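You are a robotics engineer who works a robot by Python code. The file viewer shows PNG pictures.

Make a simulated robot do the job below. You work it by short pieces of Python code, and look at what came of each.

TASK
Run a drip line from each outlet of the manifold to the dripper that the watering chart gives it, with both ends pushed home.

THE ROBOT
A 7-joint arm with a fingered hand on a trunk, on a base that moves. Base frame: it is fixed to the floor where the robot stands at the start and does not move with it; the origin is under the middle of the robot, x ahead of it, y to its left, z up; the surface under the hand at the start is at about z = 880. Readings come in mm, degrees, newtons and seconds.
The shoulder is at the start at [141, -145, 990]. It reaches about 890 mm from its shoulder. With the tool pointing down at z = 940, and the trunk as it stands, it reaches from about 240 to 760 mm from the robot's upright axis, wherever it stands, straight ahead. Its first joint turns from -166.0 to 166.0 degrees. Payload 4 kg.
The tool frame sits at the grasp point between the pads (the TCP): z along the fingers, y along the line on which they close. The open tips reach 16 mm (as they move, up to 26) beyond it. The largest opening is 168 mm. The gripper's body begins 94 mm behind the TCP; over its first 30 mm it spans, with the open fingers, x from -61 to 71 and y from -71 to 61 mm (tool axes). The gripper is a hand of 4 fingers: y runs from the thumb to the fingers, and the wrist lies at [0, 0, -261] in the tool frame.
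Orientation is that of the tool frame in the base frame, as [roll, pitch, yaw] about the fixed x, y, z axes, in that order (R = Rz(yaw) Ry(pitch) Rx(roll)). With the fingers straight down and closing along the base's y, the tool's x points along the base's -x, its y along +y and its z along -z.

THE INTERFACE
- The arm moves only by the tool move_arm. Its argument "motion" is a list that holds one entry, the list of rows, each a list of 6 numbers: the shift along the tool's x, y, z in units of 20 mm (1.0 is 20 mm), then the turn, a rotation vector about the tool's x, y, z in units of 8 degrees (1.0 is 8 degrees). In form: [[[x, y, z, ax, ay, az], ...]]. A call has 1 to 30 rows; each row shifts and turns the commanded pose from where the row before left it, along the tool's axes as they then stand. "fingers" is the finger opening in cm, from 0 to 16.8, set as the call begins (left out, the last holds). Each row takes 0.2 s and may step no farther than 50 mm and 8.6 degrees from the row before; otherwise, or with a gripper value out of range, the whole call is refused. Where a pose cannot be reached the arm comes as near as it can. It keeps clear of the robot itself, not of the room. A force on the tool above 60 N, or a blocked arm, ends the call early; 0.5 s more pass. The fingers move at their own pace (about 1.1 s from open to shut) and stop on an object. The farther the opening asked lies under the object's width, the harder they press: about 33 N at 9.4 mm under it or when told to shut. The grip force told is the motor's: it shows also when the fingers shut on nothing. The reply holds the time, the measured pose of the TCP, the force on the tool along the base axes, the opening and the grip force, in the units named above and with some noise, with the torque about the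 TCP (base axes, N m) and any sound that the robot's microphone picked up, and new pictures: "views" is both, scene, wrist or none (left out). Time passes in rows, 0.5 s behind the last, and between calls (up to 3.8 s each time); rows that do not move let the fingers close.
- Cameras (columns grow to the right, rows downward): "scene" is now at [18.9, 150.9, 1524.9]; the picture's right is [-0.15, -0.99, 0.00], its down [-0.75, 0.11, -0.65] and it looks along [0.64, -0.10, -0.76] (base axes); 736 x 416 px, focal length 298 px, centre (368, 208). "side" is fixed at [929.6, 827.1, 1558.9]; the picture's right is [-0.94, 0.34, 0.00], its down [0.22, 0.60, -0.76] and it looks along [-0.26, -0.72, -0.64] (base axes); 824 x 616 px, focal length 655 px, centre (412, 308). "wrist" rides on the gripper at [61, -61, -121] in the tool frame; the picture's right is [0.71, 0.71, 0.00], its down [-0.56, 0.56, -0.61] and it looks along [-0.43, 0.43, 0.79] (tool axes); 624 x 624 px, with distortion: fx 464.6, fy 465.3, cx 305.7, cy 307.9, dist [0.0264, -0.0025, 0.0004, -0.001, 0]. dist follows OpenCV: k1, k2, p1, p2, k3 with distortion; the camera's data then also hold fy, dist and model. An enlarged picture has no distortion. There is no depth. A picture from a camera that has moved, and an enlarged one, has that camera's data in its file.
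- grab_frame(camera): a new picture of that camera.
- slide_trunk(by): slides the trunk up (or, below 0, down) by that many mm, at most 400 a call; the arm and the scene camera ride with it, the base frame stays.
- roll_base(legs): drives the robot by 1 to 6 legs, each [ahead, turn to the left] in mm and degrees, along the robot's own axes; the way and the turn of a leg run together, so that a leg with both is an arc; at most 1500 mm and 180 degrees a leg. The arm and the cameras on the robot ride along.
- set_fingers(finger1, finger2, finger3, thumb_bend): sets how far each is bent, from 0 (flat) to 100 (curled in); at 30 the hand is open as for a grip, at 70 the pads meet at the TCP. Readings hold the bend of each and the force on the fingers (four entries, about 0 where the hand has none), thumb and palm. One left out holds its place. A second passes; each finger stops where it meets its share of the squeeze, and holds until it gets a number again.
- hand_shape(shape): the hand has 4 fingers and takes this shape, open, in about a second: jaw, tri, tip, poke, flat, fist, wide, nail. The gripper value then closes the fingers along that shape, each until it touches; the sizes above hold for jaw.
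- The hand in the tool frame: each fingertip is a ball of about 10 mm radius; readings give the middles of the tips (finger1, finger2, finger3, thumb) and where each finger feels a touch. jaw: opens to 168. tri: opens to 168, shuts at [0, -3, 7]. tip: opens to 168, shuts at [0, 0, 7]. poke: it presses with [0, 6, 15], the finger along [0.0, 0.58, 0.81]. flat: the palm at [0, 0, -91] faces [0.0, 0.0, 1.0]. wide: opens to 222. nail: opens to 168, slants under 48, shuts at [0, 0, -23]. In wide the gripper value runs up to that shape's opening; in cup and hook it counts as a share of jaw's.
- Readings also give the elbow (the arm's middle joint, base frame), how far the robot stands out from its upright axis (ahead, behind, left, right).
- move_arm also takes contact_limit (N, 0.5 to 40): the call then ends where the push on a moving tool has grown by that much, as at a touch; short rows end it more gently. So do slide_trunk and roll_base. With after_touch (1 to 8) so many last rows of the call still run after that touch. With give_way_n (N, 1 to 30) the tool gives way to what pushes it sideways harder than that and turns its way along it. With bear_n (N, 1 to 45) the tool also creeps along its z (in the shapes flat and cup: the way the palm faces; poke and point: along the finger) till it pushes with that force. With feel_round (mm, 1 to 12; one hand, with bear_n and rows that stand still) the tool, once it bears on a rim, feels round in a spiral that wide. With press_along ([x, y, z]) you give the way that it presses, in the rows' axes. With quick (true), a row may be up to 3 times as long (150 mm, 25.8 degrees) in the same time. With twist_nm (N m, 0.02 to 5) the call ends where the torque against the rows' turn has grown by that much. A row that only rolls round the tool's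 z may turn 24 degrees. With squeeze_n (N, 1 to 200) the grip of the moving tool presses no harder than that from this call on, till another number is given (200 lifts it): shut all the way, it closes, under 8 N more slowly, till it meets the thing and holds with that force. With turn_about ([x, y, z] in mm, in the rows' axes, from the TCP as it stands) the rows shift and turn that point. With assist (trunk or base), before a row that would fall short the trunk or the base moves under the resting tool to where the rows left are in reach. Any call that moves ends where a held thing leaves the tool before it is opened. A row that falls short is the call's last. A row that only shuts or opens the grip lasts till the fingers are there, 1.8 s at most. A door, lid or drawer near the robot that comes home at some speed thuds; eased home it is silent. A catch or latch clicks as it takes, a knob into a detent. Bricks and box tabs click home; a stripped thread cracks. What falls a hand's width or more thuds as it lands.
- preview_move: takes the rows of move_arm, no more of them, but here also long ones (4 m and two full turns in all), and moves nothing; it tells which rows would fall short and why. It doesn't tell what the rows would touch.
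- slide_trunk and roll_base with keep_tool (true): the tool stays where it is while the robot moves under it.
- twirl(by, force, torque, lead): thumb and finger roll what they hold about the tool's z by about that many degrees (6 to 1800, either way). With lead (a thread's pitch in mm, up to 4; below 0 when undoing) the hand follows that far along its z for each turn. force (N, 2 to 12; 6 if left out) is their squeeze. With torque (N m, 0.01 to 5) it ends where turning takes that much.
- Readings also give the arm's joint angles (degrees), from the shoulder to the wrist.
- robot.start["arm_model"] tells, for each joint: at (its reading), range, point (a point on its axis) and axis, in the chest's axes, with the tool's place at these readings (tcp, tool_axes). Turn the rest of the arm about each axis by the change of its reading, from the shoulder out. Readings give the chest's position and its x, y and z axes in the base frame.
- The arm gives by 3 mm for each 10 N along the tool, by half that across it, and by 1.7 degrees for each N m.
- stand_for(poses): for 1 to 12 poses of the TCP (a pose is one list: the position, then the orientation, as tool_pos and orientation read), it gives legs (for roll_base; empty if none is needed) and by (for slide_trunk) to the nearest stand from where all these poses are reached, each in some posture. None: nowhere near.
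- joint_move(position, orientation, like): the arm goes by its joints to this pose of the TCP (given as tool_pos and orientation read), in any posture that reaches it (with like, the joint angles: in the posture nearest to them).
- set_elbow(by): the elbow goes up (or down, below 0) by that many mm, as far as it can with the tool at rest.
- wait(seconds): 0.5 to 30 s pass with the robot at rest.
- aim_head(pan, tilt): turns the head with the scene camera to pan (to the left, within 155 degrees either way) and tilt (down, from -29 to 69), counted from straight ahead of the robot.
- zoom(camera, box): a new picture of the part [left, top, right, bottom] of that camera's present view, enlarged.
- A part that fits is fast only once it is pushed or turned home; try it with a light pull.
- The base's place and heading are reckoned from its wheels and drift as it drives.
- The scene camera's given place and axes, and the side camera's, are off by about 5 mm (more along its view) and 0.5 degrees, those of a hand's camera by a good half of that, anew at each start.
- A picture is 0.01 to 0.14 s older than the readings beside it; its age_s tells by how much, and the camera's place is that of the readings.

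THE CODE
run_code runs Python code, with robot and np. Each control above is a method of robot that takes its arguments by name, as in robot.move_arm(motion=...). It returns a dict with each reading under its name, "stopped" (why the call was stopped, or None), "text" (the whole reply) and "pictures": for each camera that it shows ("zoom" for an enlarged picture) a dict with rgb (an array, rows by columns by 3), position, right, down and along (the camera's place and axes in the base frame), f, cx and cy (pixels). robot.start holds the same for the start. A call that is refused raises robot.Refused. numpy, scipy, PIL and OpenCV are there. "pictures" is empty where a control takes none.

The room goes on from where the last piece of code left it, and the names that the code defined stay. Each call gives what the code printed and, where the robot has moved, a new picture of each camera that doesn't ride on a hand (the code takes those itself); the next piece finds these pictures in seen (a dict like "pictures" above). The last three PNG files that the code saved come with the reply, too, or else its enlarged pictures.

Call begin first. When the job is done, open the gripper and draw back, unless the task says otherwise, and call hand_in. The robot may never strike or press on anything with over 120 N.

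Request:
begin()

```text
The code runs in /workdir/runs/start0.
time: 0.0
tool_pos: [366.2, -73.9, 1107.9]
orientation: [-180.0, 0.0, -179.9]
contact_force: [0.4, -0.5, 0.5]
moment: [-0.03, -0.02, 0.01]
gripper_width: 167.9
grip_force: 0.1
shape: jaw
bend: [30.0, 30.0, 30.0, 30.0]
finger forces: [0.0, 0.0, 0.0, 0.1, 0.0, 0.0]
fingertips: [[93.5, -0.1, 7.3], [0.2, 93.3, 7.3], [-92.3, 0.7, 6.8], [-0.4, -92.7, 7.6]]
joint angles: [60.8, -68.2, -16.5, 106.5, -34.7, 90.0, -47.9]
elbow: [101.6, -149.9, 1330.6]
trunk travel left (down, up): [-554.0, 36.0]
robot x, y, heading: [-0.1, -1.8, 0.2]
stands out: [471.0, 255.0, 267.0, 267.0]
chest position: [-0.6, 0.2, 1069.8]
chest axes: [[1.0, 0.0, 0.0], [0.0, 1.0, 0.0], [0.0, 0.0, 1.0]]
head pan, tilt: [-8.7, 49.4]
at 0 s; pictures: scene, side
```

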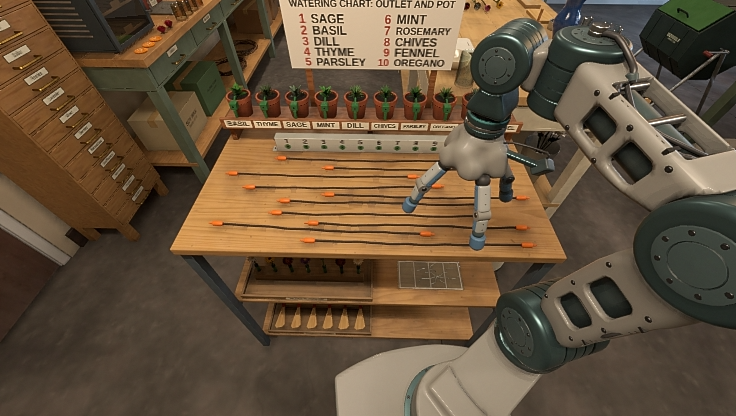

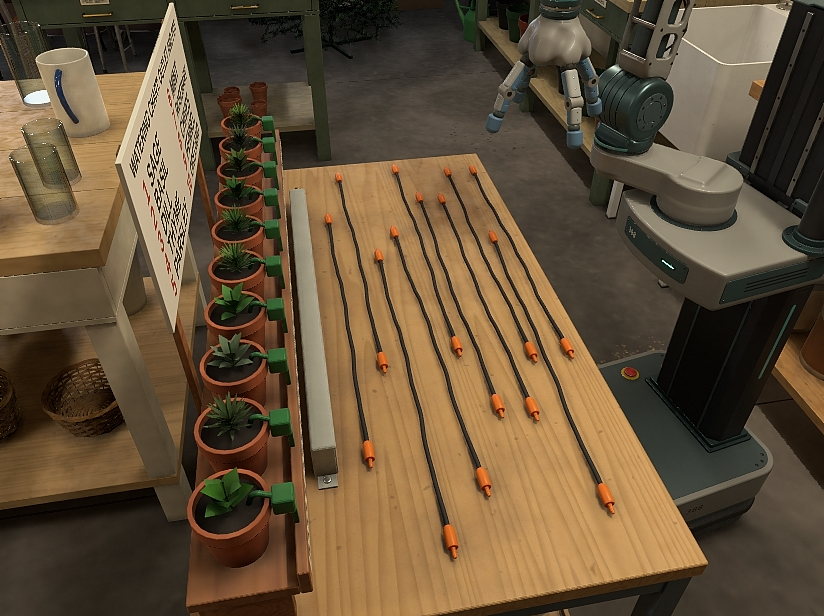

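```python
from PIL import Image
import numpy as np, cv2
print(robot.start.keys())
print(robot.start['arm_model'])
def save(p,name):
    Image.fromarray(p['rgb'] if isinstance(p,dict) else p).save(name)
r=robot.zoom(camera='scene',box=[210,0,390,170]); save(r['pictures']['zoom'],'a.png'); print({k:v for k,v in r['pictures']['zoom'].items() if k!='rgb'}, r['pictures']['zoom']['rgb'].shape)
r=robot.zoom(camera='scene',box=[360,0,540,170]); save(r['pictures']['zoom'],'b.png')
r=robot.grab_frame(camera='wrist'); save(r['pictures']['wrist'],'c.png'); print({k:v for k,v in r['pictures']['wrist'].items() if k!='rgb'})
```

```text
dict_keys(['stopped', 'text', 'time', 'tool_pos', 'orientation', 'contact_force', 'moment', 'gripper_width', 'grip_force', 'shape', 'bend', 'finger forces', 'fingertips', 'joint angles', 'elbow', 'trunk travel left (down, up)', 'robot x, y, heading', 'stands out', 'chest position', 'chest axes', 'head pan, tilt', 'pictures', 'arm_model'])
{'at': [60.82, -68.21, -16.52, 106.49, -34.72, 90.03, -47.88], 'range': [[-164.0, 164.0], [-135.0, 135.0], [-84.0, 118.0], [2.0, 147.0], [-84.0, 84.0], [-115.0, 115.0], [-172.0, 172.0]], 'point': [[60.0, 0.0, -159.7], [140.9, -144.9, -79.7], [140.9, -144.9, 0.1], [101.2, -150.1, 261.7], [310.9, -122.9, 297.8], [366.5, -72.6, 297.8], [366.5, -72.7, 227.8]], 'axis': [[0.0, 0.0, -1.0], [0.0, 0.0, -1.0], [-0.1287, 0.9917, 0.0], [-0.1287, 0.9917, 0.0], [0.0005, 0.0, -1.0], [-0.6706, 0.7418, -0.0003], [0.0001, -0.0003, -1.0]], 'slides': [False, False, False, False, False, False, False], 'tcp': [366.5, -72.7, 37.0], 'tool_axes': [[-1.0, 0.0001, -0.0001], [0.0001, 1.0, -0.0003], [0.0001, -0.0003, -1.0]]}
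{'position': array([  18.9,  150.9, 1524.9]), 'right': array([-0.151 , -0.9885,  0.    ]), 'down': array([-0.7509,  0.1147, -0.6503]), 'along': array([ 0.6429, -0.0982, -0.7597]), 'f': 729.0, 'cx': 534.4, 'cy': 509.0, 'age_s': 0.029} (416, 736, 3)
{'position': array([ 305.7, -133.9, 1228.5]), 'right': array([-7.075e-01,  7.067e-01, -4.000e-04]), 'down': array([0.5569, 0.5578, 0.6155]), 'along': array([ 0.4352,  0.4352, -0.7881]), 'f': 464.6, 'cx': 305.7, 'cy': 307.9, 'fy': 465.3, 'dist': array([ 0.0264, -0.0025,  0.0004, -0.001 ,  0.    ]), 'model': 'radial', 'age_s': 0.024}
at 0 s; pictures: a.png, b.png, c.png
```

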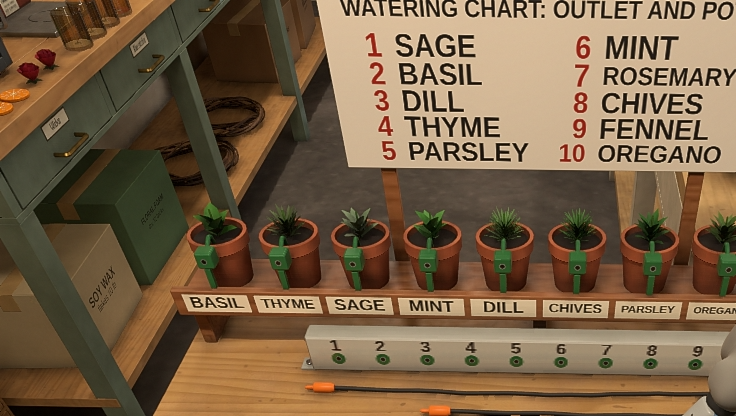

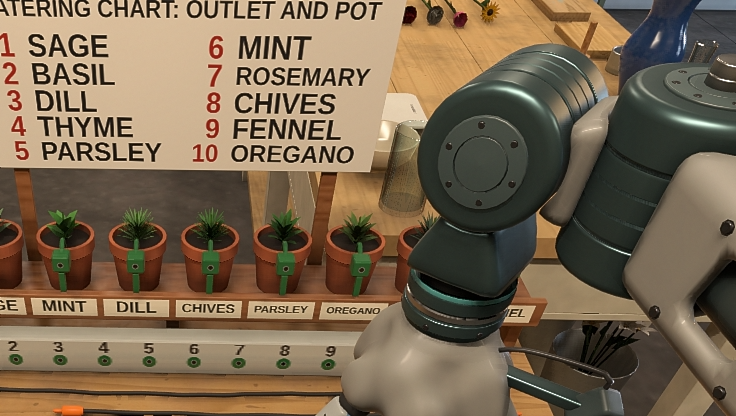

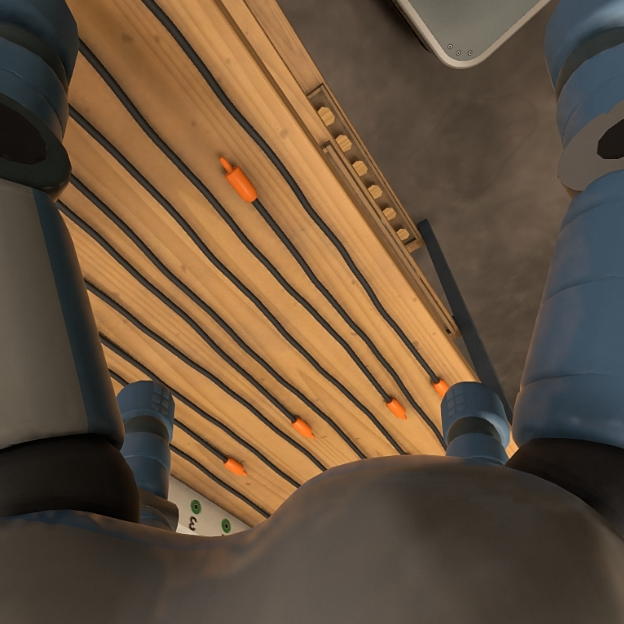

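```python
r=robot.zoom(camera='side',box=[190,380,410,580]); save(r['pictures']['zoom'],'a.png')
r=robot.zoom(camera='side',box=[400,370,640,570]); save(r['pictures']['zoom'],'b.png')
r=robot.zoom(camera='scene',box=[230,85,350,175]); save(r['pictures']['zoom'],'c.png')
```

```text
at 0 s; pictures: a.png, b.png, c.png
```

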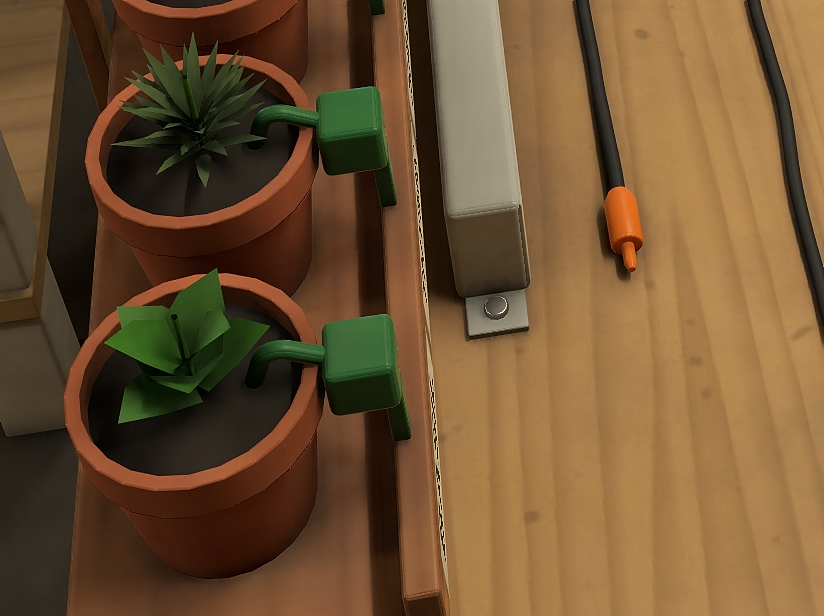

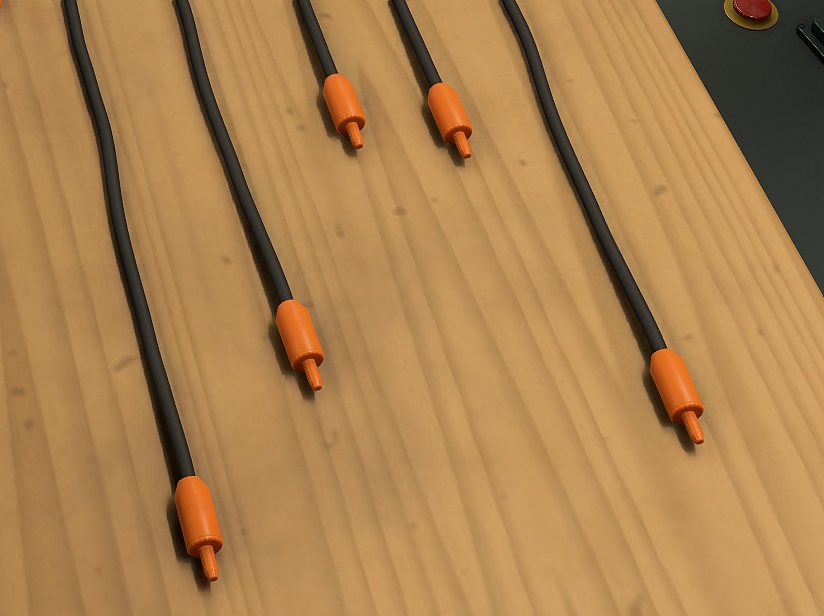

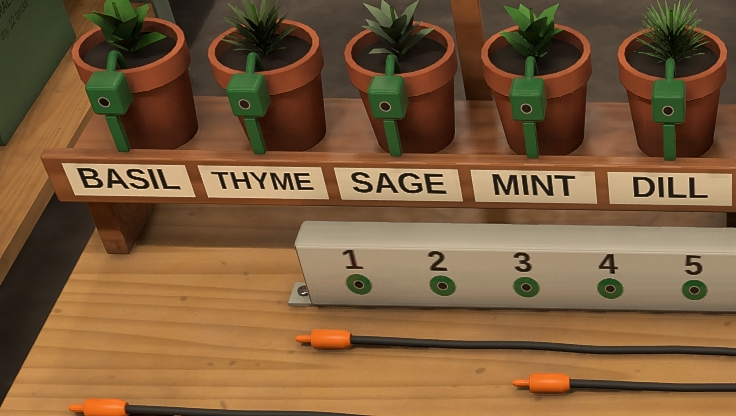

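```python
from scipy.spatial.transform import Rotation as Rot
import time, json
np.set_printoptions(precision=1,suppress=True,linewidth=160)
def ray(p,u,v):
    if 'dist' in p and p.get('dist') is not None:
        K=np.array([[p['f'],0,p['cx']],[0,p['fy'],p['cy']],[0,0,1.]])
        x,y=cv2.undistortPoints(np.array([[[u,v]]],float),K,np.array(p['dist'],float))[0,0]
    else:
        x=(u-p['cx'])/p['f']; y=(v-p['cy'])/p.get('fy',p['f'])
    d=np.array(p['along'])+x*np.array(p['right'])+y*np.array(p['down'])
    return np.array(p['position'],float), d/np.linalg.norm(d)
def onplane(p,u,v,val,ax=2):
    o,d=ray(p,u,v); return o+d*(val-o[ax])/d[ax]
def tri(rays):
    A=np.zeros((3,3));b=np.zeros(3)
    for o,d in rays:
        M=np.eye(3)-np.outer(d,d);A+=M;b+=M@o
    x=np.linalg.solve(A,b)
    return x,[float(np.linalg.norm(np.cross(x-o,d))) for o,d in rays]
def proj(p,X):
    X=np.atleast_2d(np.array(X,float))-p['position']
    c=np.stack([X@p['right'],X@p['down'],X@p['along']],1)
    x=c[:,0]/c[:,2];y=c[:,1]/c[:,2]
    if p.get('dist') is not None:
        k1,k2,p1,p2,k3=p['dist'];r2=x*x+y*y;f=1+k1*r2+k2*r2**2
        x,y=x*f+2*p1*x*y+p2*(r2+2*x*x),y*f+p1*(r2+2*y*y)+2*p2*x*y
    return np.stack([p['cx']+p['f']*x,p['cy']+p.get('fy',p['f'])*y],1).squeeze()
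sc=robot.grab_frame(camera='scene')['pictures']['scene']; sd=robot.grab_frame(camera='side')['pictures']['side']
def oranges(p,minarea=10):
    hsv=cv2.cvtColor(p['rgb'],cv2.COLOR_RGB2HSV)
    m=((hsv[...,0]>=4)&(hsv[...,0]<=15)&(hsv[...,1]>190)&(hsv[...,2]>150)).astype(np.uint8)
    n,l,st,c=cv2.connectedComponentsWithStats(m)
    return [(c[i],st[i,4]) for i in range(1,n) if st[i,4]>=minarea]
print('scene')
for c,a in oranges(sc): print(c,a,onplane(sc,*c,888))
print('side')
for c,a in oranges(sd): print(c,a,onplane(sd,*c,888))
```

```text
scene
[155.7  38.7] 36 [1940.5 1034.2  888. ]
[144.8  47.4] 67 [1826.1 1054.9  888. ]
[280.4 158.3] 26 [813.6 320.5 888. ]
[327.1 167.7] 15 [744.3 171.7 888. ]
[230.9 172.9] 32 [765.7 470.9 888. ]
[412.9 176.6] 15 [663.3 -88.1 888. ]
[247.6 186.9] 28 [694.6 412.4 888. ]
[437.5 185.8] 27 [ 613.1 -151.1  888. ]
[327.7 193.7] 33 [630.2 177.2 888. ]
[522.  197.3] 19 [ 530.7 -379.6  888. ]
[282.8 200.5] 32 [622.9 306.7 888. ]
[274.6 212.2] 33 [582.  327.5 888. ]
[215.3 222.8] 39 [568.  483.9 888. ]
[311.3 222.8] 34 [529.1 227.7 888. ]
[520.7 226.6] 33 [ 431.7 -324.7  888. ]
[426.4 233.1] 38 [449.1 -70.  888. ]
[307.9 240. ] 43 [473.8 238.1 888. ]
[527.2 244.1] 46 [ 376.8 -314.4  888. ]
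side
[395.2 169.4] 10 [ 532.3 -362.1  888. ]
[447.5 171.5] 15 [ 431.5 -315.6  888. ]
[472.8 169.3] 12 [ 377.4 -305.7  888. ]
[338.4 177.3] 13 [ 654.6 -370.5  888. ]
[419.2 197.3] 15 [ 525.  -236.8  888. ]
[441.8 198.2] 18 [ 484.  -218.4  888. ]
[328.3 218.4] 29 [ 714.3 -223.5  888. ]
[394.1 231.5] 29 [ 611.5 -138.2  888. ]
[493.2 235.9] 35 [446.1 -62.1 888. ]
[379.2 254.9] 39 [660.2 -76.9 888. ]
[456.2 342.4] 67 [621.2 176.8 888. ]
[566.  344.3] 66 [469.  236.9 888. ]
[530.2 348.1] 78 [522.9 225.8 888. ]
[381.9 358.3] 75 [736.  170.7 888. ]
[497.  401.6] 93 [615.2 304.2 888. ]
[531.2 404.4] 105 [573.9 324.6 888. ]
[368.7 449.1] 123 [802.5 320.5 888. ]
[370.1 462.2] 17 [806.9 340.4 888. ]
[482.6 476.6] 138 [684.6 407.9 888. ]
[604.9 492.8] 156 [557.5 478.7 888. ]
[486.9 488.9] 14 [687.1 425.6 888. ]
[450.3 535.1] 173 [751.8 466.6 888. ]
[453.8 551.3] 22 [755.7 486.2 888. ]
at 0 s; pictures: none, as the robot has not moved
```

```python
def brief(r):
    print('t',r['time'],'pos',r['tool_pos'],'ori',r['orientation'],'F',r['contact_force'],'M',r['moment'],'w',r['gripper_width'],'g',r['grip_force'],'stop',r['stopped'])
def hand(r): print(r['shape'],r['bend'],r['fingertips'],r['finger forces'])
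r=robot.hand_shape(shape='tip'); print(r['text'])
Z=[[[0]*6]]
r=robot.move_arm(motion=[[[0]*6]*3],fingers=3.5,views='both'); print(r['text'])
save(r['pictures']['wrist'],'c.png')
r=robot.zoom(camera='side',box=[430,0,670,180]); save(r['pictures']['zoom'],'a.png')
r=robot.zoom(camera='scene',box=[370,110,610,260]); save(r['pictures']['zoom'],'b.png')
```

```text
time: 0.9
tool_pos: [366.2, -73.9, 1107.9]
orientation: [-180.0, 0.0, -179.9]
contact_force: [-0.1, 0.0, -0.1]
moment: [-0.02, -0.02, 0.02]
gripper_width: 167.9
grip_force: 0.0
shape: tip
bend: [8.0, 30.0, 8.0, 30.0]
finger forces: [0.0, 0.1, 0.1, 0.1, 0.0, 0.1]
fingertips: [[120.2, -0.1, -8.4], [0.2, 93.3, 7.3], [-120.2, 0.3, -9.1], [-0.4, -92.7, 7.6]]
joint angles: [60.8, -68.2, -16.5, 106.5, -34.7, 90.0, -47.9]
elbow: [101.6, -149.9, 1330.6]
trunk travel left (down, up): [-554.0, 36.0]
robot x, y, heading: [-0.1, -1.8, 0.2]
stands out: [500.0, 255.0, 267.0, 267.0]
chest position: [-0.6, 0.2, 1069.8]
chest axes: [[1.0, 0.0, 0.0], [0.0, 1.0, 0.0], [0.0, 0.0, 1.0]]
head pan, tilt: [-8.7, 49.4]
time: 3.6
tool_pos: [366.2, -73.9, 1107.9]
orientation: [-180.0, 0.0, -179.9]
contact_force: [-0.5, -0.8, -0.1]
mean force: [-0.01, 0.0, -0.1]
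moment: [-0.02, 0.03, 0.02]
gripper_width: 34.0
grip_force: 0.1
shape: tip
bend: [3.0, 61.0, 4.0, 62.0]
finger forces: [0.0, 0.1, 0.0, 0.0, 0.0, 0.0]
fingertips: [[125.4, -0.3, -13.4], [-0.1, 28.5, 7.7], [-124.0, -0.8, -13.7], [0.5, -27.0, 7.0]]
joint angles: [60.8, -68.2, -16.5, 106.5, -34.7, 90.0, -47.9]
elbow: [101.6, -149.9, 1330.6]
joints allow a turn about the tool's z of: [310.0, -150.0]
trunk travel left (down, up): [-554.0, 36.0]
robot x, y, heading: [-0.1, -1.8, 0.2]
stands out: [504.0, 255.0, 267.0, 267.0]
chest position: [-0.6, 0.2, 1069.8]
chest axes: [[1.0, 0.0, 0.0], [0.0, 1.0, 0.0], [0.0, 0.0, 1.0]]
head pan, tilt: [-8.7, 49.4]
at 4 s; pictures: scene, side, c.png, a.png, b.png
```

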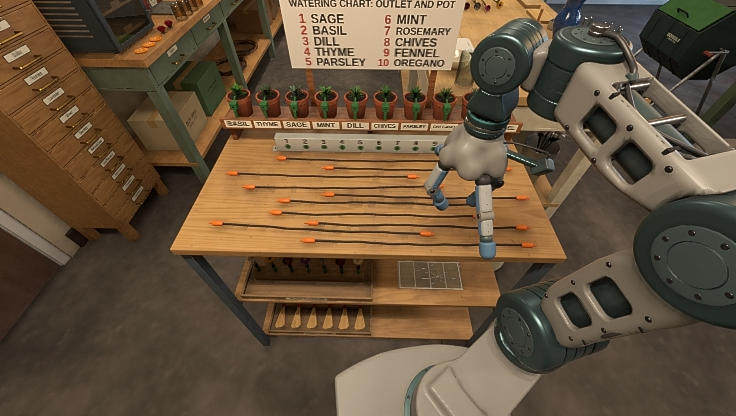

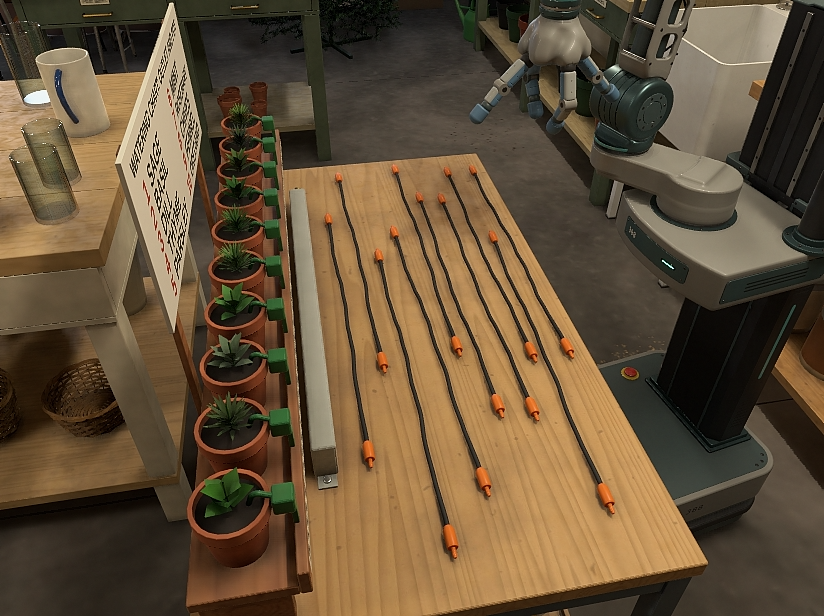

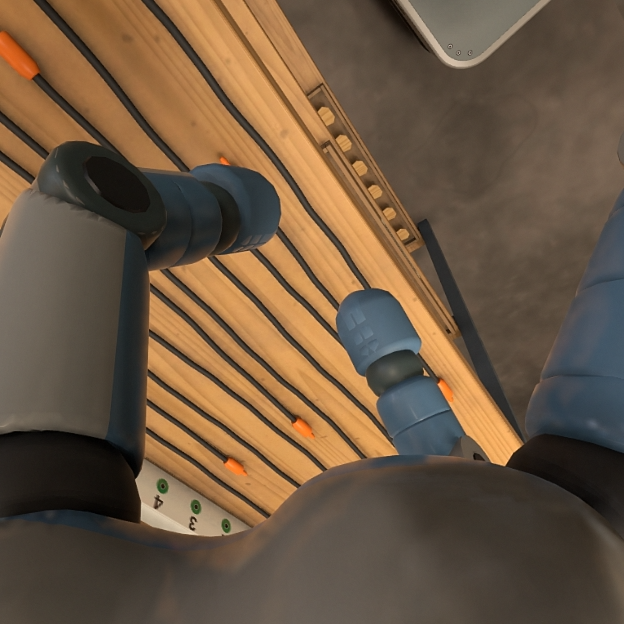

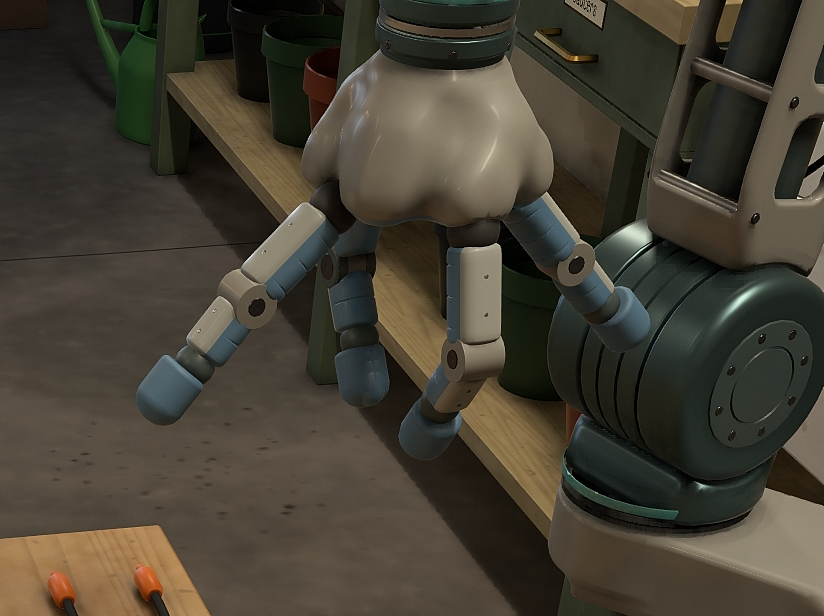

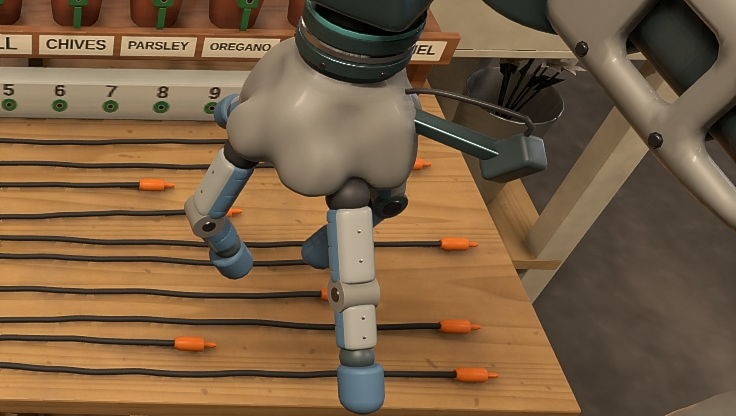

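```python
r=robot.set_fingers(finger2=45,thumb_bend=45); hand(r)
r=robot.set_fingers(finger3=70); hand(r)
r=robot.set_fingers(finger3=85); hand(r)
r=robot.set_fingers(finger3=100); hand(r); print(r['text'])
r=robot.zoom(camera='side',box=[430,0,670,180]); save(r['pictures']['zoom'],'a.png')
r=robot.set_fingers(finger2=64,thumb_bend=64); hand(r)
r=robot.zoom(camera='side',box=[430,0,670,180]); save(r['pictures']['zoom'],'b.png')
r=robot.grab_frame(camera='wrist'); save(r['pictures']['wrist'],'c.png')
```

```text
fingers [3.0, 45.0, 4.0, 45.0] [[125.4, -0.3, -13.4], [0.9, 61.0, 6.6], [-124.0, -0.8, -13.7], [0.4, -61.8, 5.8]] [0.1, 0.0, 0.0, 0.0, 0.1, 0.1]
fingers [3.0, 45.0, 39.0, 45.0] [[125.4, -0.3, -13.4], [-0.1, 61.7, 7.3], [-72.9, 0.7, 14.4], [0.4, -61.8, 5.8]] [0.0, 0.1, 0.0, 0.1, 0.1, 0.0]
fingers [3.0, 45.0, 70.0, 45.0] [[125.4, -0.3, -13.4], [-0.1, 61.7, 7.3], [-9.4, 0.3, 5.0], [0.4, -61.8, 5.8]] [0.1, 0.0, 0.0, 0.1, 0.1, 0.0]
fingers [3.0, 45.0, 90.0, 45.0] [[125.4, -0.3, -13.4], [-0.1, 61.7, 7.3], [23.2, -0.3, -28.6], [0.4, -61.8, 5.8]] [0.1, 0.0, 0.0, 0.0, 0.0, 0.0]
time: 8.7
tool_pos: [366.2, -73.9, 1107.9]
orientation: [-180.0, 0.0, -179.9]
contact_force: [0.0, 0.1, -0.3]
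mean force: [-0.07, -0.09, -0.09]
moment: [0.04, -0.01, 0.01]
gripper_width: 125.9
grip_force: 0.1
shape: fingers
bend: [3.0, 45.0, 90.0, 45.0]
finger forces: [0.1, 0.0, 0.0, 0.0, 0.0, 0.0]
fingertips: [[125.4, -0.3, -13.4], [-0.1, 61.7, 7.3], [23.2, -0.3, -28.6], [0.4, -61.8, 5.8]]
joint angles: [60.8, -68.2, -16.5, 106.5, -34.7, 90.0, -47.9]
elbow: [101.6, -149.9, 1330.6]
trunk travel left (down, up): [-554.0, 36.0]
robot x, y, heading: [-0.1, -1.8, 0.2]
stands out: [426.0, 255.0, 267.0, 267.0]
chest position: [-0.6, 0.2, 1069.8]
chest axes: [[1.0, 0.0, 0.0], [0.0, 1.0, 0.0], [0.0, 0.0, 1.0]]
head pan, tilt: [-8.7, 49.4]
fingers [3.0, 63.0, 100.0, 64.0] [[125.4, -0.3, -13.4], [0.1, 22.9, 6.4], [23.9, -0.3, -52.7], [0.1, -22.1, 7.0]] [0.0, 0.0, 0.1, 0.0, 0.0, 0.1]
at 10 s; pictures: scene, side, a.png, b.png, c.png
```

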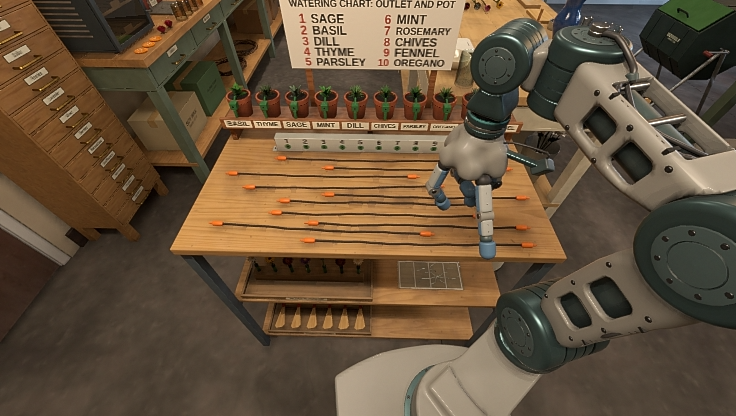

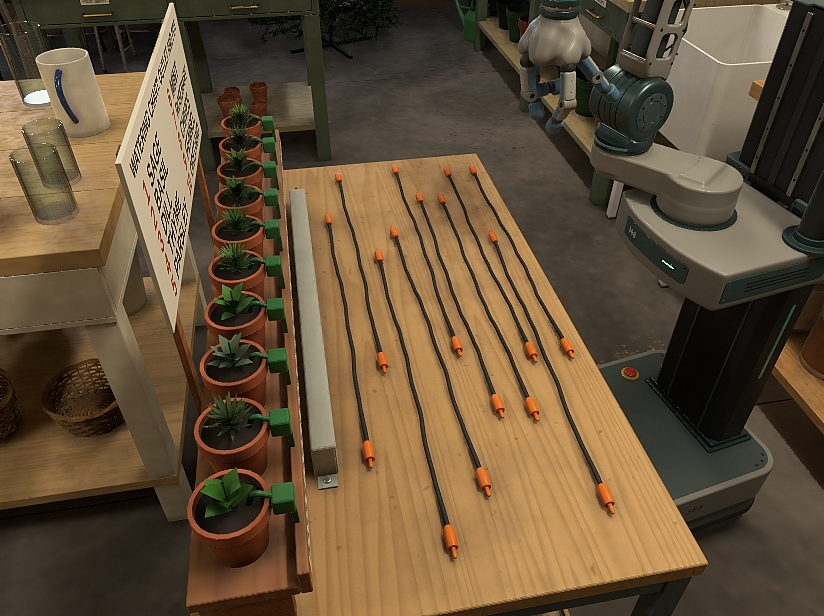

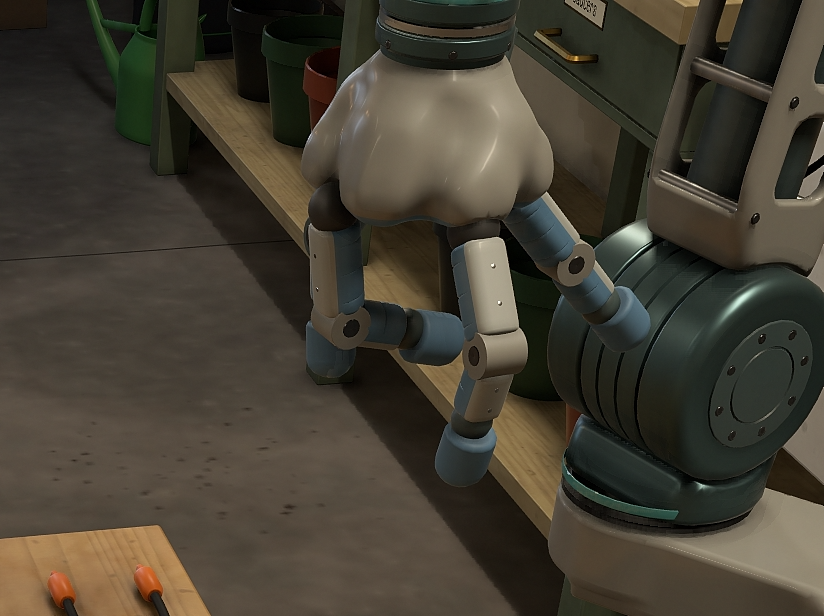

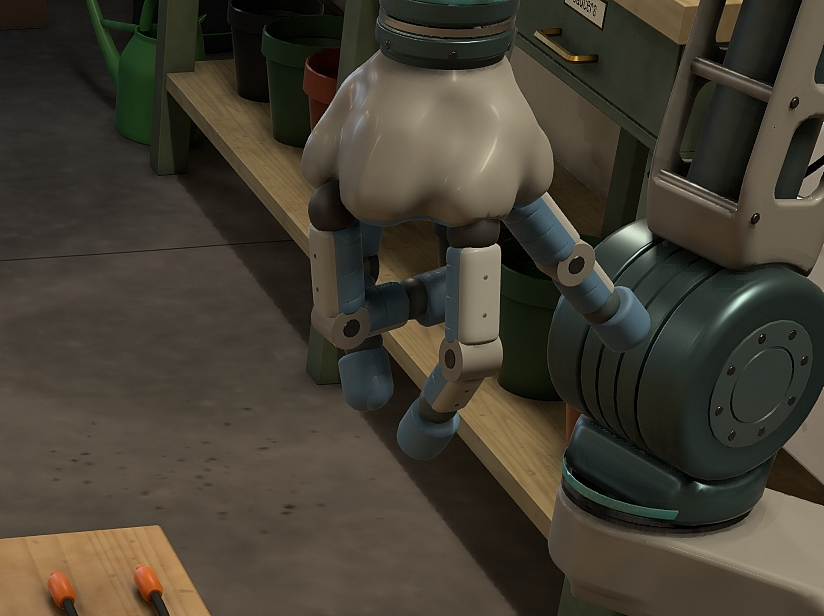

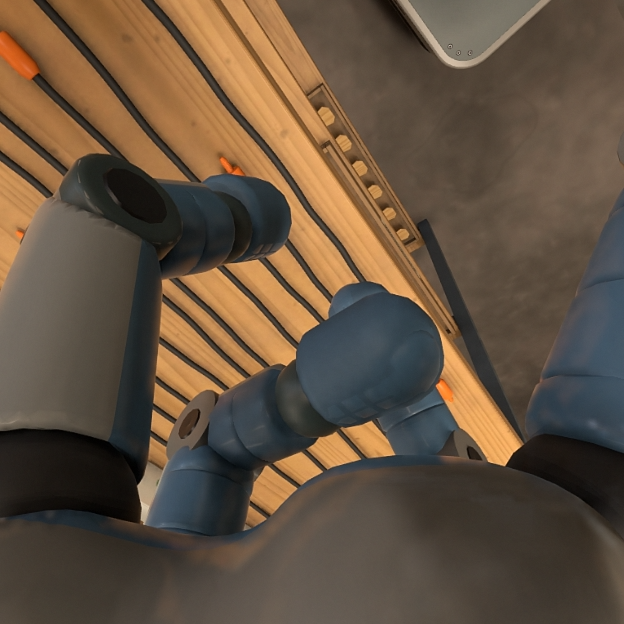

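```python
def T(a,b): 
    x,e=tri([ray(sc,*a),ray(sd,*b)]); return x,np.round(e,1)
print('table FL',T((171,250),(707,565)))
print('table FR',T((566,258),(477,154)))
# zoom pixels
zs=robot.zoom(camera='scene',box=[230,85,350,175])['pictures']['zoom']
zd=robot.zoom(camera='side',box=[190,380,410,580])['pictures']['zoom']
def T2(a,b): 
    x,e=tri([ray(zs,*a),ray(zd,*b)]); return x,np.round(e,1)
print('manifold top front left',T2((295,245),(521,208)))
print('manifold top back left',T2((303,222),(447,214)))
print('manifold bottom front left',T2((311,305),(529,288)))
print('screw',T2((303,291),(496,305)))
print('plug tip',T2((296,339),(631,271)))
print('plug front',T2((312,339),(627,241)))
print('plug back',T2((351,340),(617,188)))
print('dripper1 top front left',T2((85,88),(393,362)))
print('dripper1 top front right',T2((120,89),(390,316)))
print('dripper1 bottom front left',T2((93,117),(400,405)))
print('rail top front left',T2((41,153),(440,597)))
print('base front', onplane(sc,336,378,300),onplane(sc,400,347,300),onplane(sc,470,348,300))
print('base', T((336,378),(772,462)))
```

```text
table FL (array([500.5, 588.7, 878.2]), array([4.1, 4.1]))
table FR (array([ 328. , -395.7,  875.1]), array([3.3, 3.3]))
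manifold top front left (array([850.8, 334.8, 937. ]), array([6.5, 6.5]))
manifold top back left (array([877.6, 329.6, 937.7]), array([5.4, 5.4]))
manifold bottom front left (array([851. , 335. , 885.2]), array([5.5, 5.5]))
screw (array([865.4, 340.6, 887.7]), array([5.1, 5.1]))
plug tip (array([810.7, 343.2, 887.8]), array([5.5, 5.5]))
plug front (array([807.8, 330.9, 889.6]), array([4.6, 4.6]))
plug back (array([803.4, 303.6, 889. ]), array([4.3, 4.3]))
dripper1 top front left (array([ 914.3,  452.8, 1031.8]), array([5.4, 5.4]))
dripper1 top front right (array([ 912.3,  432. , 1028.7]), array([7.2, 7.2]))
dripper1 bottom front left (array([ 914.6,  454.6, 1010.7]), array([4.8, 4.8]))
rail top front left (array([918.2, 501.7, 983. ]), array([7.8, 7.8]))
base front [268.7 230.4 300. ] [337.3 -22.9 300. ] [ 292.9 -289.2  300. ]
base (array([155.2, 299.6, 633.4]), array([101.5, 101.5]))
at 10 s; pictures: 024_zoom.png, 025_zoom.png
```

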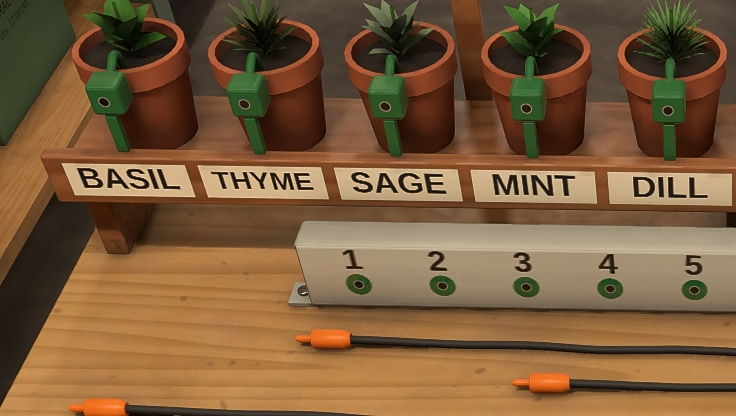

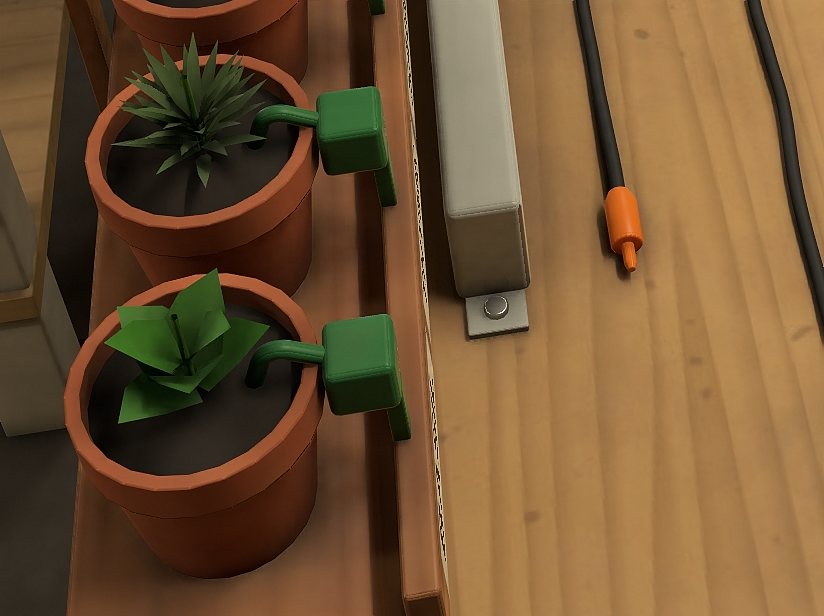

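```python
AM=robot.start['arm_model']
q0=np.array(AM['at']);Pj=np.array(AM['point']);Aj=np.array(AM['axis']);Aj/=np.linalg.norm(Aj,axis=1)[:,None]
lim=np.array(AM['range'])
def fk(q,allp=False):
    R=np.eye(3);t=np.zeros(3);pts=[]
    for i in range(7):
        pts.append(R@Pj[i]+t)
        Ri=Rot.from_rotvec(Aj[i]*np.radians(q[i]-q0[i])).as_matrix()
        t=R@(Pj[i]-Ri@Pj[i])+t;R=R@Ri
    p=R@np.array(AM['tcp'])+t;Rt=R@np.array(AM['tool_axes']).T
    return (p,Rt,pts) if allp else (p,Rt)
from scipy.optimize import least_squares
def ik(p,R,qi,w=0.02):
    def f(q):
        a,b=fk(q); return np.r_[a-p,Rot.from_matrix(R.T@b).as_rotvec()*300,w*(q-qi)]
    s=least_squares(f,np.clip(qi,lim[:,0]+1.1,lim[:,1]-1.1),bounds=(lim[:,0]+1,lim[:,1]-1))
    return s.x,np.linalg.norm(s.fun[:6])
r=robot.aim_head(pan=10,tilt=69); save(r['pictures']['scene'],'a.png'); s2=r['pictures']['scene']
r=robot.zoom(camera='scene',box=[200,100,600,416]); save(r['pictures']['zoom'],'b.png'); z2=r['pictures']['zoom']
r=robot.zoom(camera='side',box=[560,300,824,616]); save(r['pictures']['zoom'],'c.png'); z3=r['pictures']['zoom']
```

```text
at 11 s; pictures: scene, side, a.png, b.png, c.png
```

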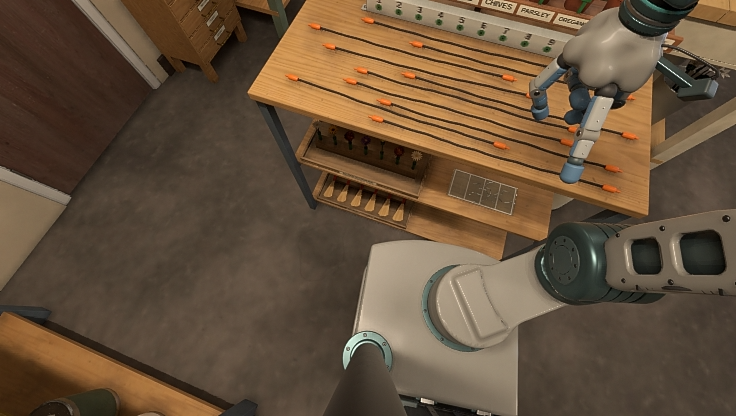

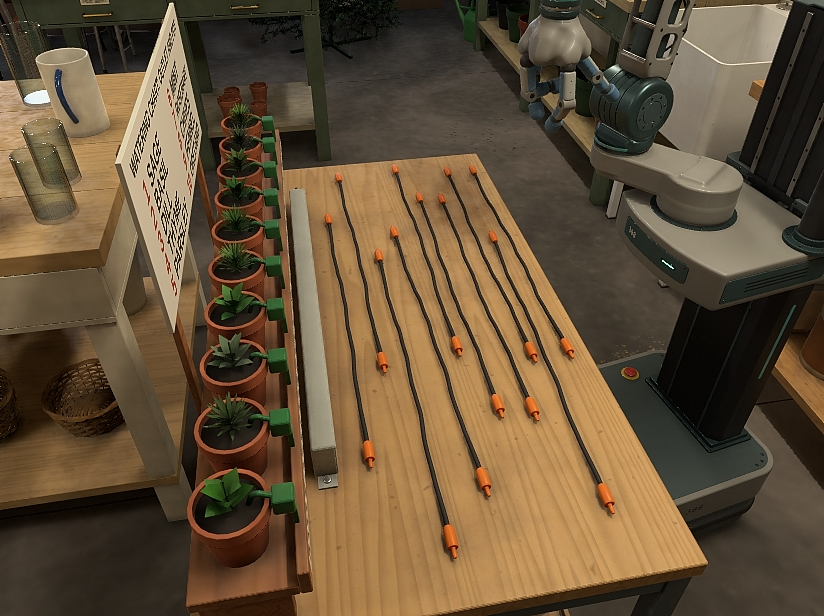

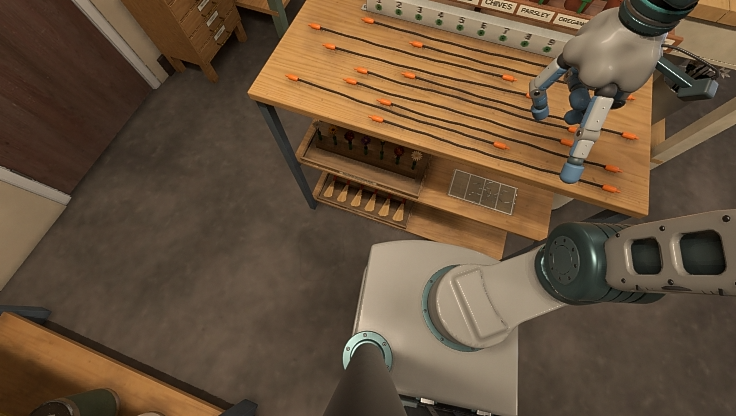

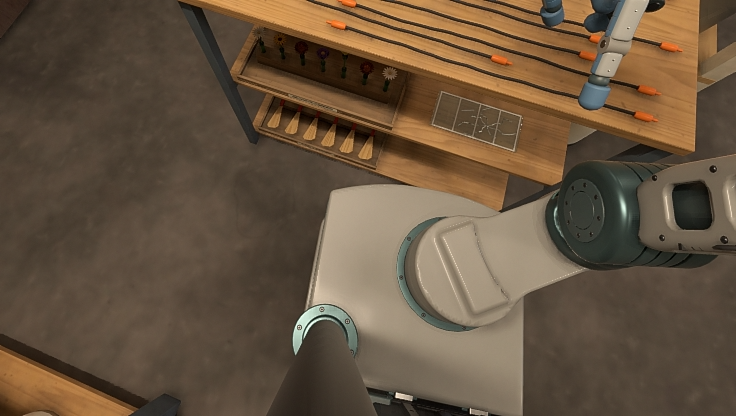

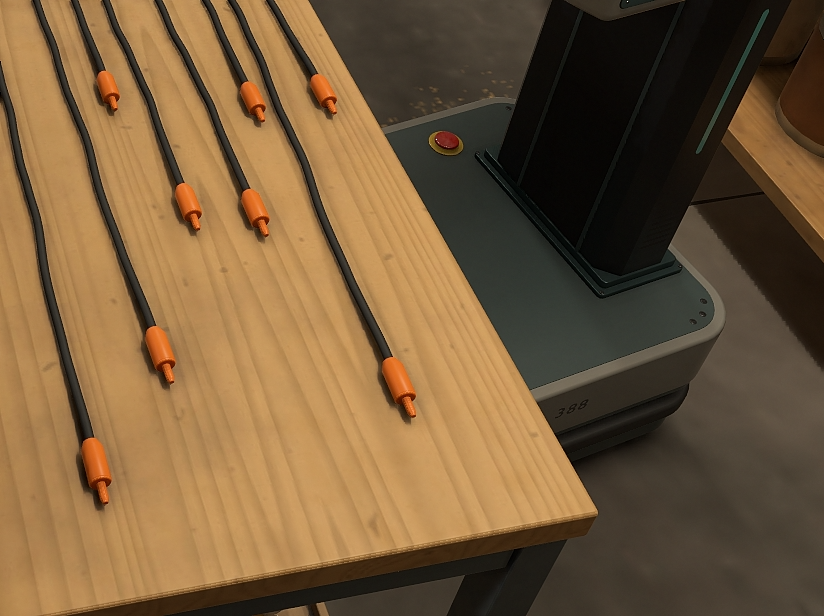

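```python
TH=np.radians(-9.9)
def Rz(a): return Rot.from_euler('z',a,degrees=True).as_matrix()
def Rtool(yaw,tilt):
    # barb direction (horizontal) at angle yaw; tool leans so that fingers point forward-down by tilt
    R0=np.array([[-1,0,0],[0,1,0],[0,0,-1.]])
    return Rz(yaw)@Rot.from_euler('y',-tilt,degrees=True).as_matrix()@R0
print(Rtool(0,25))
w0=robot.grab_frame(camera='wrist')['pictures']['wrist']
for z in (200,250,300): print(z,onplane(w0,457,68,z),onplane(w0,430,50,z),onplane(w0,550,2,z),onplane(w0,392,2,z),onplane(z3,722,318,z))
ub,vb=85,166
qi=np.array([20,-20,30,60,0,70,0.])
for name,u,v,z,yaw in [('D1',805,593,1020,0),('D10',805,-261,1020,0),('D5',805,213,1020,0),('M1',765,436,905,0),('M10',765,-104,905,0),('pickL',660,589,890,90),('pickR',709,-252,890,-90),('pickL',421,314,890,90),('pickR',424,-236,890,-90),('pickR',450,16,890,-90),('pickL',466,567,890,90),('pick',420,166,890,180)]:
    best=None
    for q in (qi,q0,q0*np.array([-1,-1,1,1,-1,1,-1])):
        s,e=ik(np.array([u-ub,v-vb,z-1070]),Rtool(yaw,23),q)
        if best is None or e<best[1]-0.5: best=(s,e)
    print(name,best[0],round(best[1],1))
r=robot.aim_head(pan=150,tilt=60); save(r['pictures']['scene'],'a.png'); s3=r['pictures']['scene']
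r=robot.aim_head(pan=90,tilt=65); save(r['pictures']['scene'],'b.png'); s4=r['pictures']['scene']
r=robot.aim_head(pan=-150,tilt=60); save(r['pictures']['scene'],'c.png'); s5=r['pictures']['scene']
r=robot.aim_head(pan=-9,tilt=50)
```

```text
[[-0.9  0.   0.4]
 [ 0.   1.   0. ]
 [-0.4  0.  -0.9]]
200 [232.6 218.9 200. ] [251.9 154.9 200. ] [ 52.4 247.6 200. ] [255.9  41.3 200. ] [-265.8  190.9  200. ]
250 [236.1 201.8 250. ] [254.5 140.8 250. ] [ 64.7 229.1 250. ] [258.4  32.8 250. ] [-221.8  214.3  250. ]
300 [239.7 184.6 300. ] [257.2 126.8 300. ] [ 77.  210.5 300. ] [260.8  24.2 300. ] [-177.8  237.7  300. ]
D1 [-41.7   1.1  55.3  30.3  39.   68.  -89.6] 28.2
D10 [ 41.8  -1.2  55.3  30.2 -39.   68.  -90.3] 28.2
D5 [ 21.1 -37.8  22.1  82.9  10.6  52.4 -83. ] 0.0
M1 [  5.2 -47.4  38.2  81.6  20.3  40.9 -63.8] 0.0
M10 [  52.4  -32.5   34.5   87.5   -9.5   35.9 -102.9] 0.0
pickL [  16.7  -58.8   55.9   53.3  -27.8   51.6 -113.1] 0.0
pickR [ 34.1 -11.4  47.7  68.7  33.5  49.2 -51. ] 0.0
pickL [  43.   -82.6   -3.1  146.   -18.8   20.9 -131.1] 0.0
pickR [ 60.3 -28.1   2.8 139.4  21.2  23.6 -43.2] 0.0
pickR [ 53.  -84.6  -2.  146.   28.1  45.   13. ] 0.0
pickL [  19.1  -82.    26.7  103.9  -11.7   28.2 -109.7] 0.0
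pick [ 16.1 -25.6  -3.7 146.   -7.5  60.2 105.2] 0.0
at 22 s; pictures: scene, side, a.png, b.png, c.png
```

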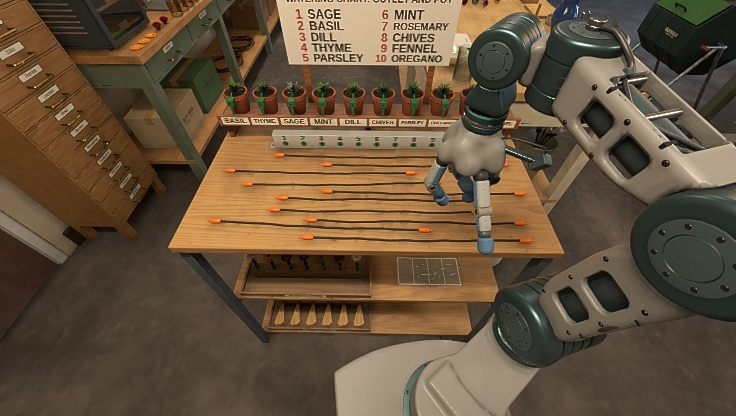

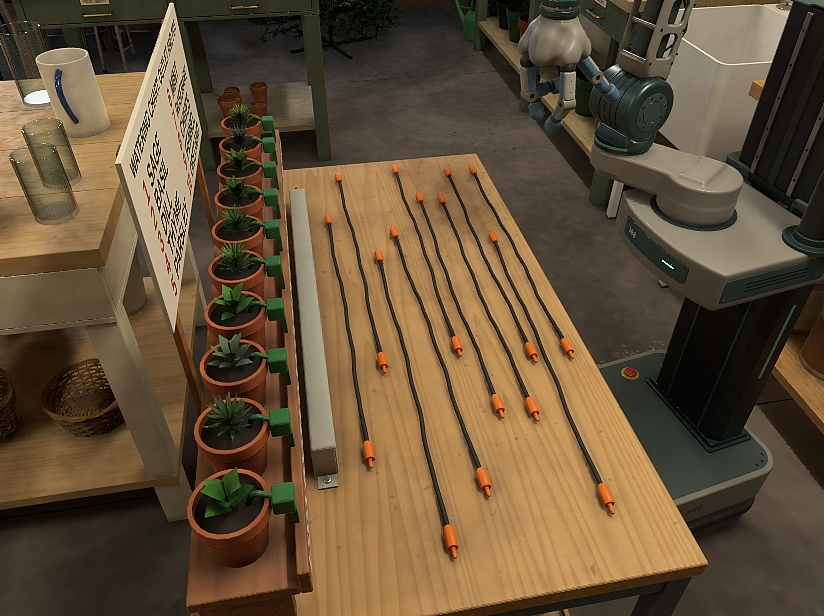

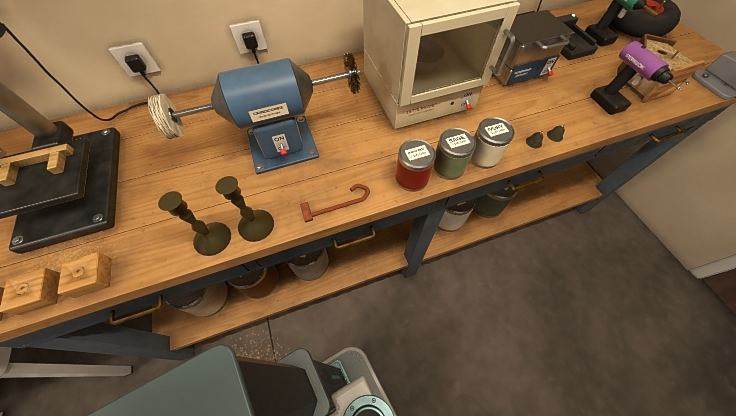

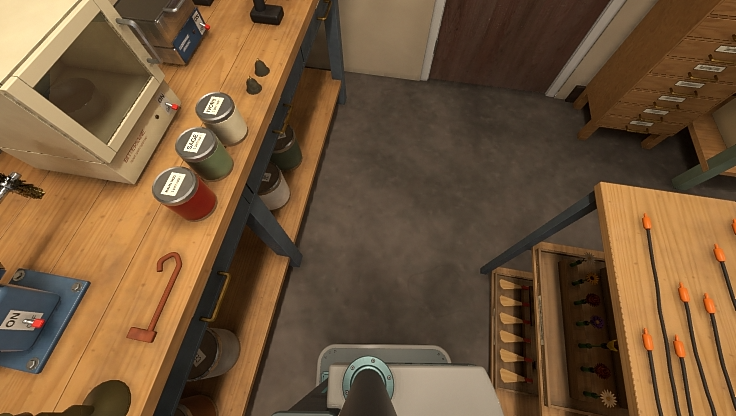

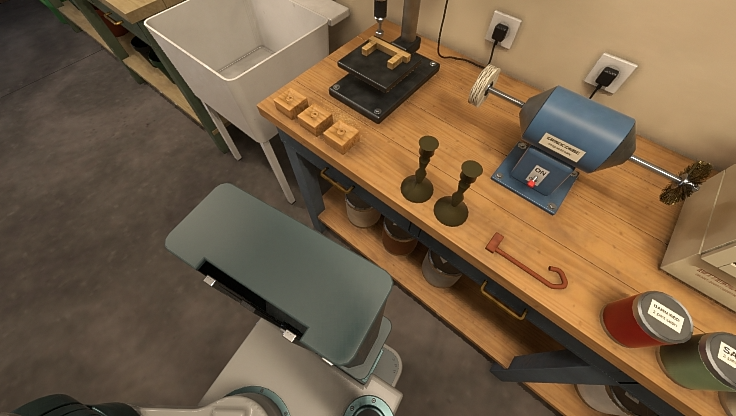

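```python
U=np.array([np.cos(TH),np.sin(TH),0]);V=np.array([-np.sin(TH),np.cos(TH),0])
def uv(p): return np.array([p@U,p@V,p[2]])
print('bench leg',onplane(s4,299,262,0),'edge',[onplane(s4,*p,900) for p in [(215,260),(160,410),(300,40)]])
print('edge s5',[onplane(s5,*p,900) for p in [(258,108),(450,250),(700,410)]])
print('handle',[onplane(s5,*p,830) for p in [(490,305),(330,185)]])
print('table leg',uv(onplane(s4,481,272,0)),'tray',[uv(onplane(s4,492,275,z)) for z in (100,200,300)],[uv(onplane(s4,533,250,z)) for z in (400,500,600)])
print('table edge',uv(onplane(s4,598,184,880)),uv(onplane(s4,628,410,880)))
print('base',[onplane(s4,*p,270) for p in [(320,350),(450,350),(385,345)]])
```

```text
bench leg [-415.1  620.6    0. ] edge [array([-377.4,  388.3,  900. ]), array([-414.4,  127.5,  900. ]), array([-267.5, 1071.4,  900. ])]
edge s5 [array([-555.9, -494.7,  900. ]), array([-421.4,  162. ,  900. ]), array([-362. ,  641.4,  900. ])]
handle [array([-378.4,  292.4,  830. ]), array([-469.7, -193.9,  830. ])]
table leg [406.9 649.3   0. ] tray [array([424.6, 614.8, 100. ]), array([387.5, 586.1, 200. ]), array([350.3, 557.4, 300. ])] [array([468.3, 653.3, 400. ]), array([417.1, 613.4, 500. ]), array([365.9, 573.4, 600. ])]
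table edge [386.2 657.2 880. ] [370.3 191.4 880. ]
base [array([-239.7,  214.6,  270. ]), array([247. , 214.9, 270. ]), array([  4. , 231.8, 270. ])]
at 22 s; pictures: none, as the robot has not moved
```

```python
r=robot.roll_base(legs=[[0,70]]); print(r['robot x, y, heading'],r['stopped'])
r=robot.roll_base(legs=[[170,0]]); print(r['robot x, y, heading'],r['stopped'])
h=r['robot x, y, heading'][2]
r=robot.roll_base(legs=[[0,-9.9-h]]); print(r['robot x, y, heading'],r['stopped'])
print(uv(np.array(r['robot x, y, heading'])))
r=robot.aim_head(pan=-15,tilt=55)
print(r['text'])
```

```text
[-6.5, -2.8, 66.9] None
[67.4, 157.8, 66.8] None
[66.0, 160.4, -6.1] None
[ 37.4 169.4  -6.1]
time: 31.7
tool_pos: [422.9, 47.1, 1106.7]
orientation: [180.0, 0.1, 174.1]
contact_force: [-0.2, 0.0, 0.4]
moment: [-0.03, 0.0, -0.02]
gripper_width: 113.3
grip_force: 0.0
shape: fingers
bend: [3.0, 64.0, 100.0, 64.0]
finger forces: [0.0, 0.0, 0.1, 0.0, 0.0, 0.0]
fingertips: [[125.4, -0.3, -13.4], [0.6, 21.4, 6.8], [24.2, -0.2, -52.7], [0.1, -22.1, 7.0]]
joint angles: [60.2, -67.4, -17.0, 106.9, -34.5, 90.1, -48.3]
elbow: [149.2, -2.3, 1331.6]
trunk travel left (down, up): [-554.0, 36.0]
robot x, y, heading: [66.0, 160.4, -6.0]
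stands out: [426.0, 260.0, 267.0, 267.0]
chest position: [66.8, 157.2, 1069.4]
chest axes: [[0.9947, -0.1032, 0.0], [0.1032, 0.9947, 0.0], [0.0, 0.0, 1.0]]
head pan, tilt: [-15.0, 55.0]
at 32 s; pictures: scene, side
```

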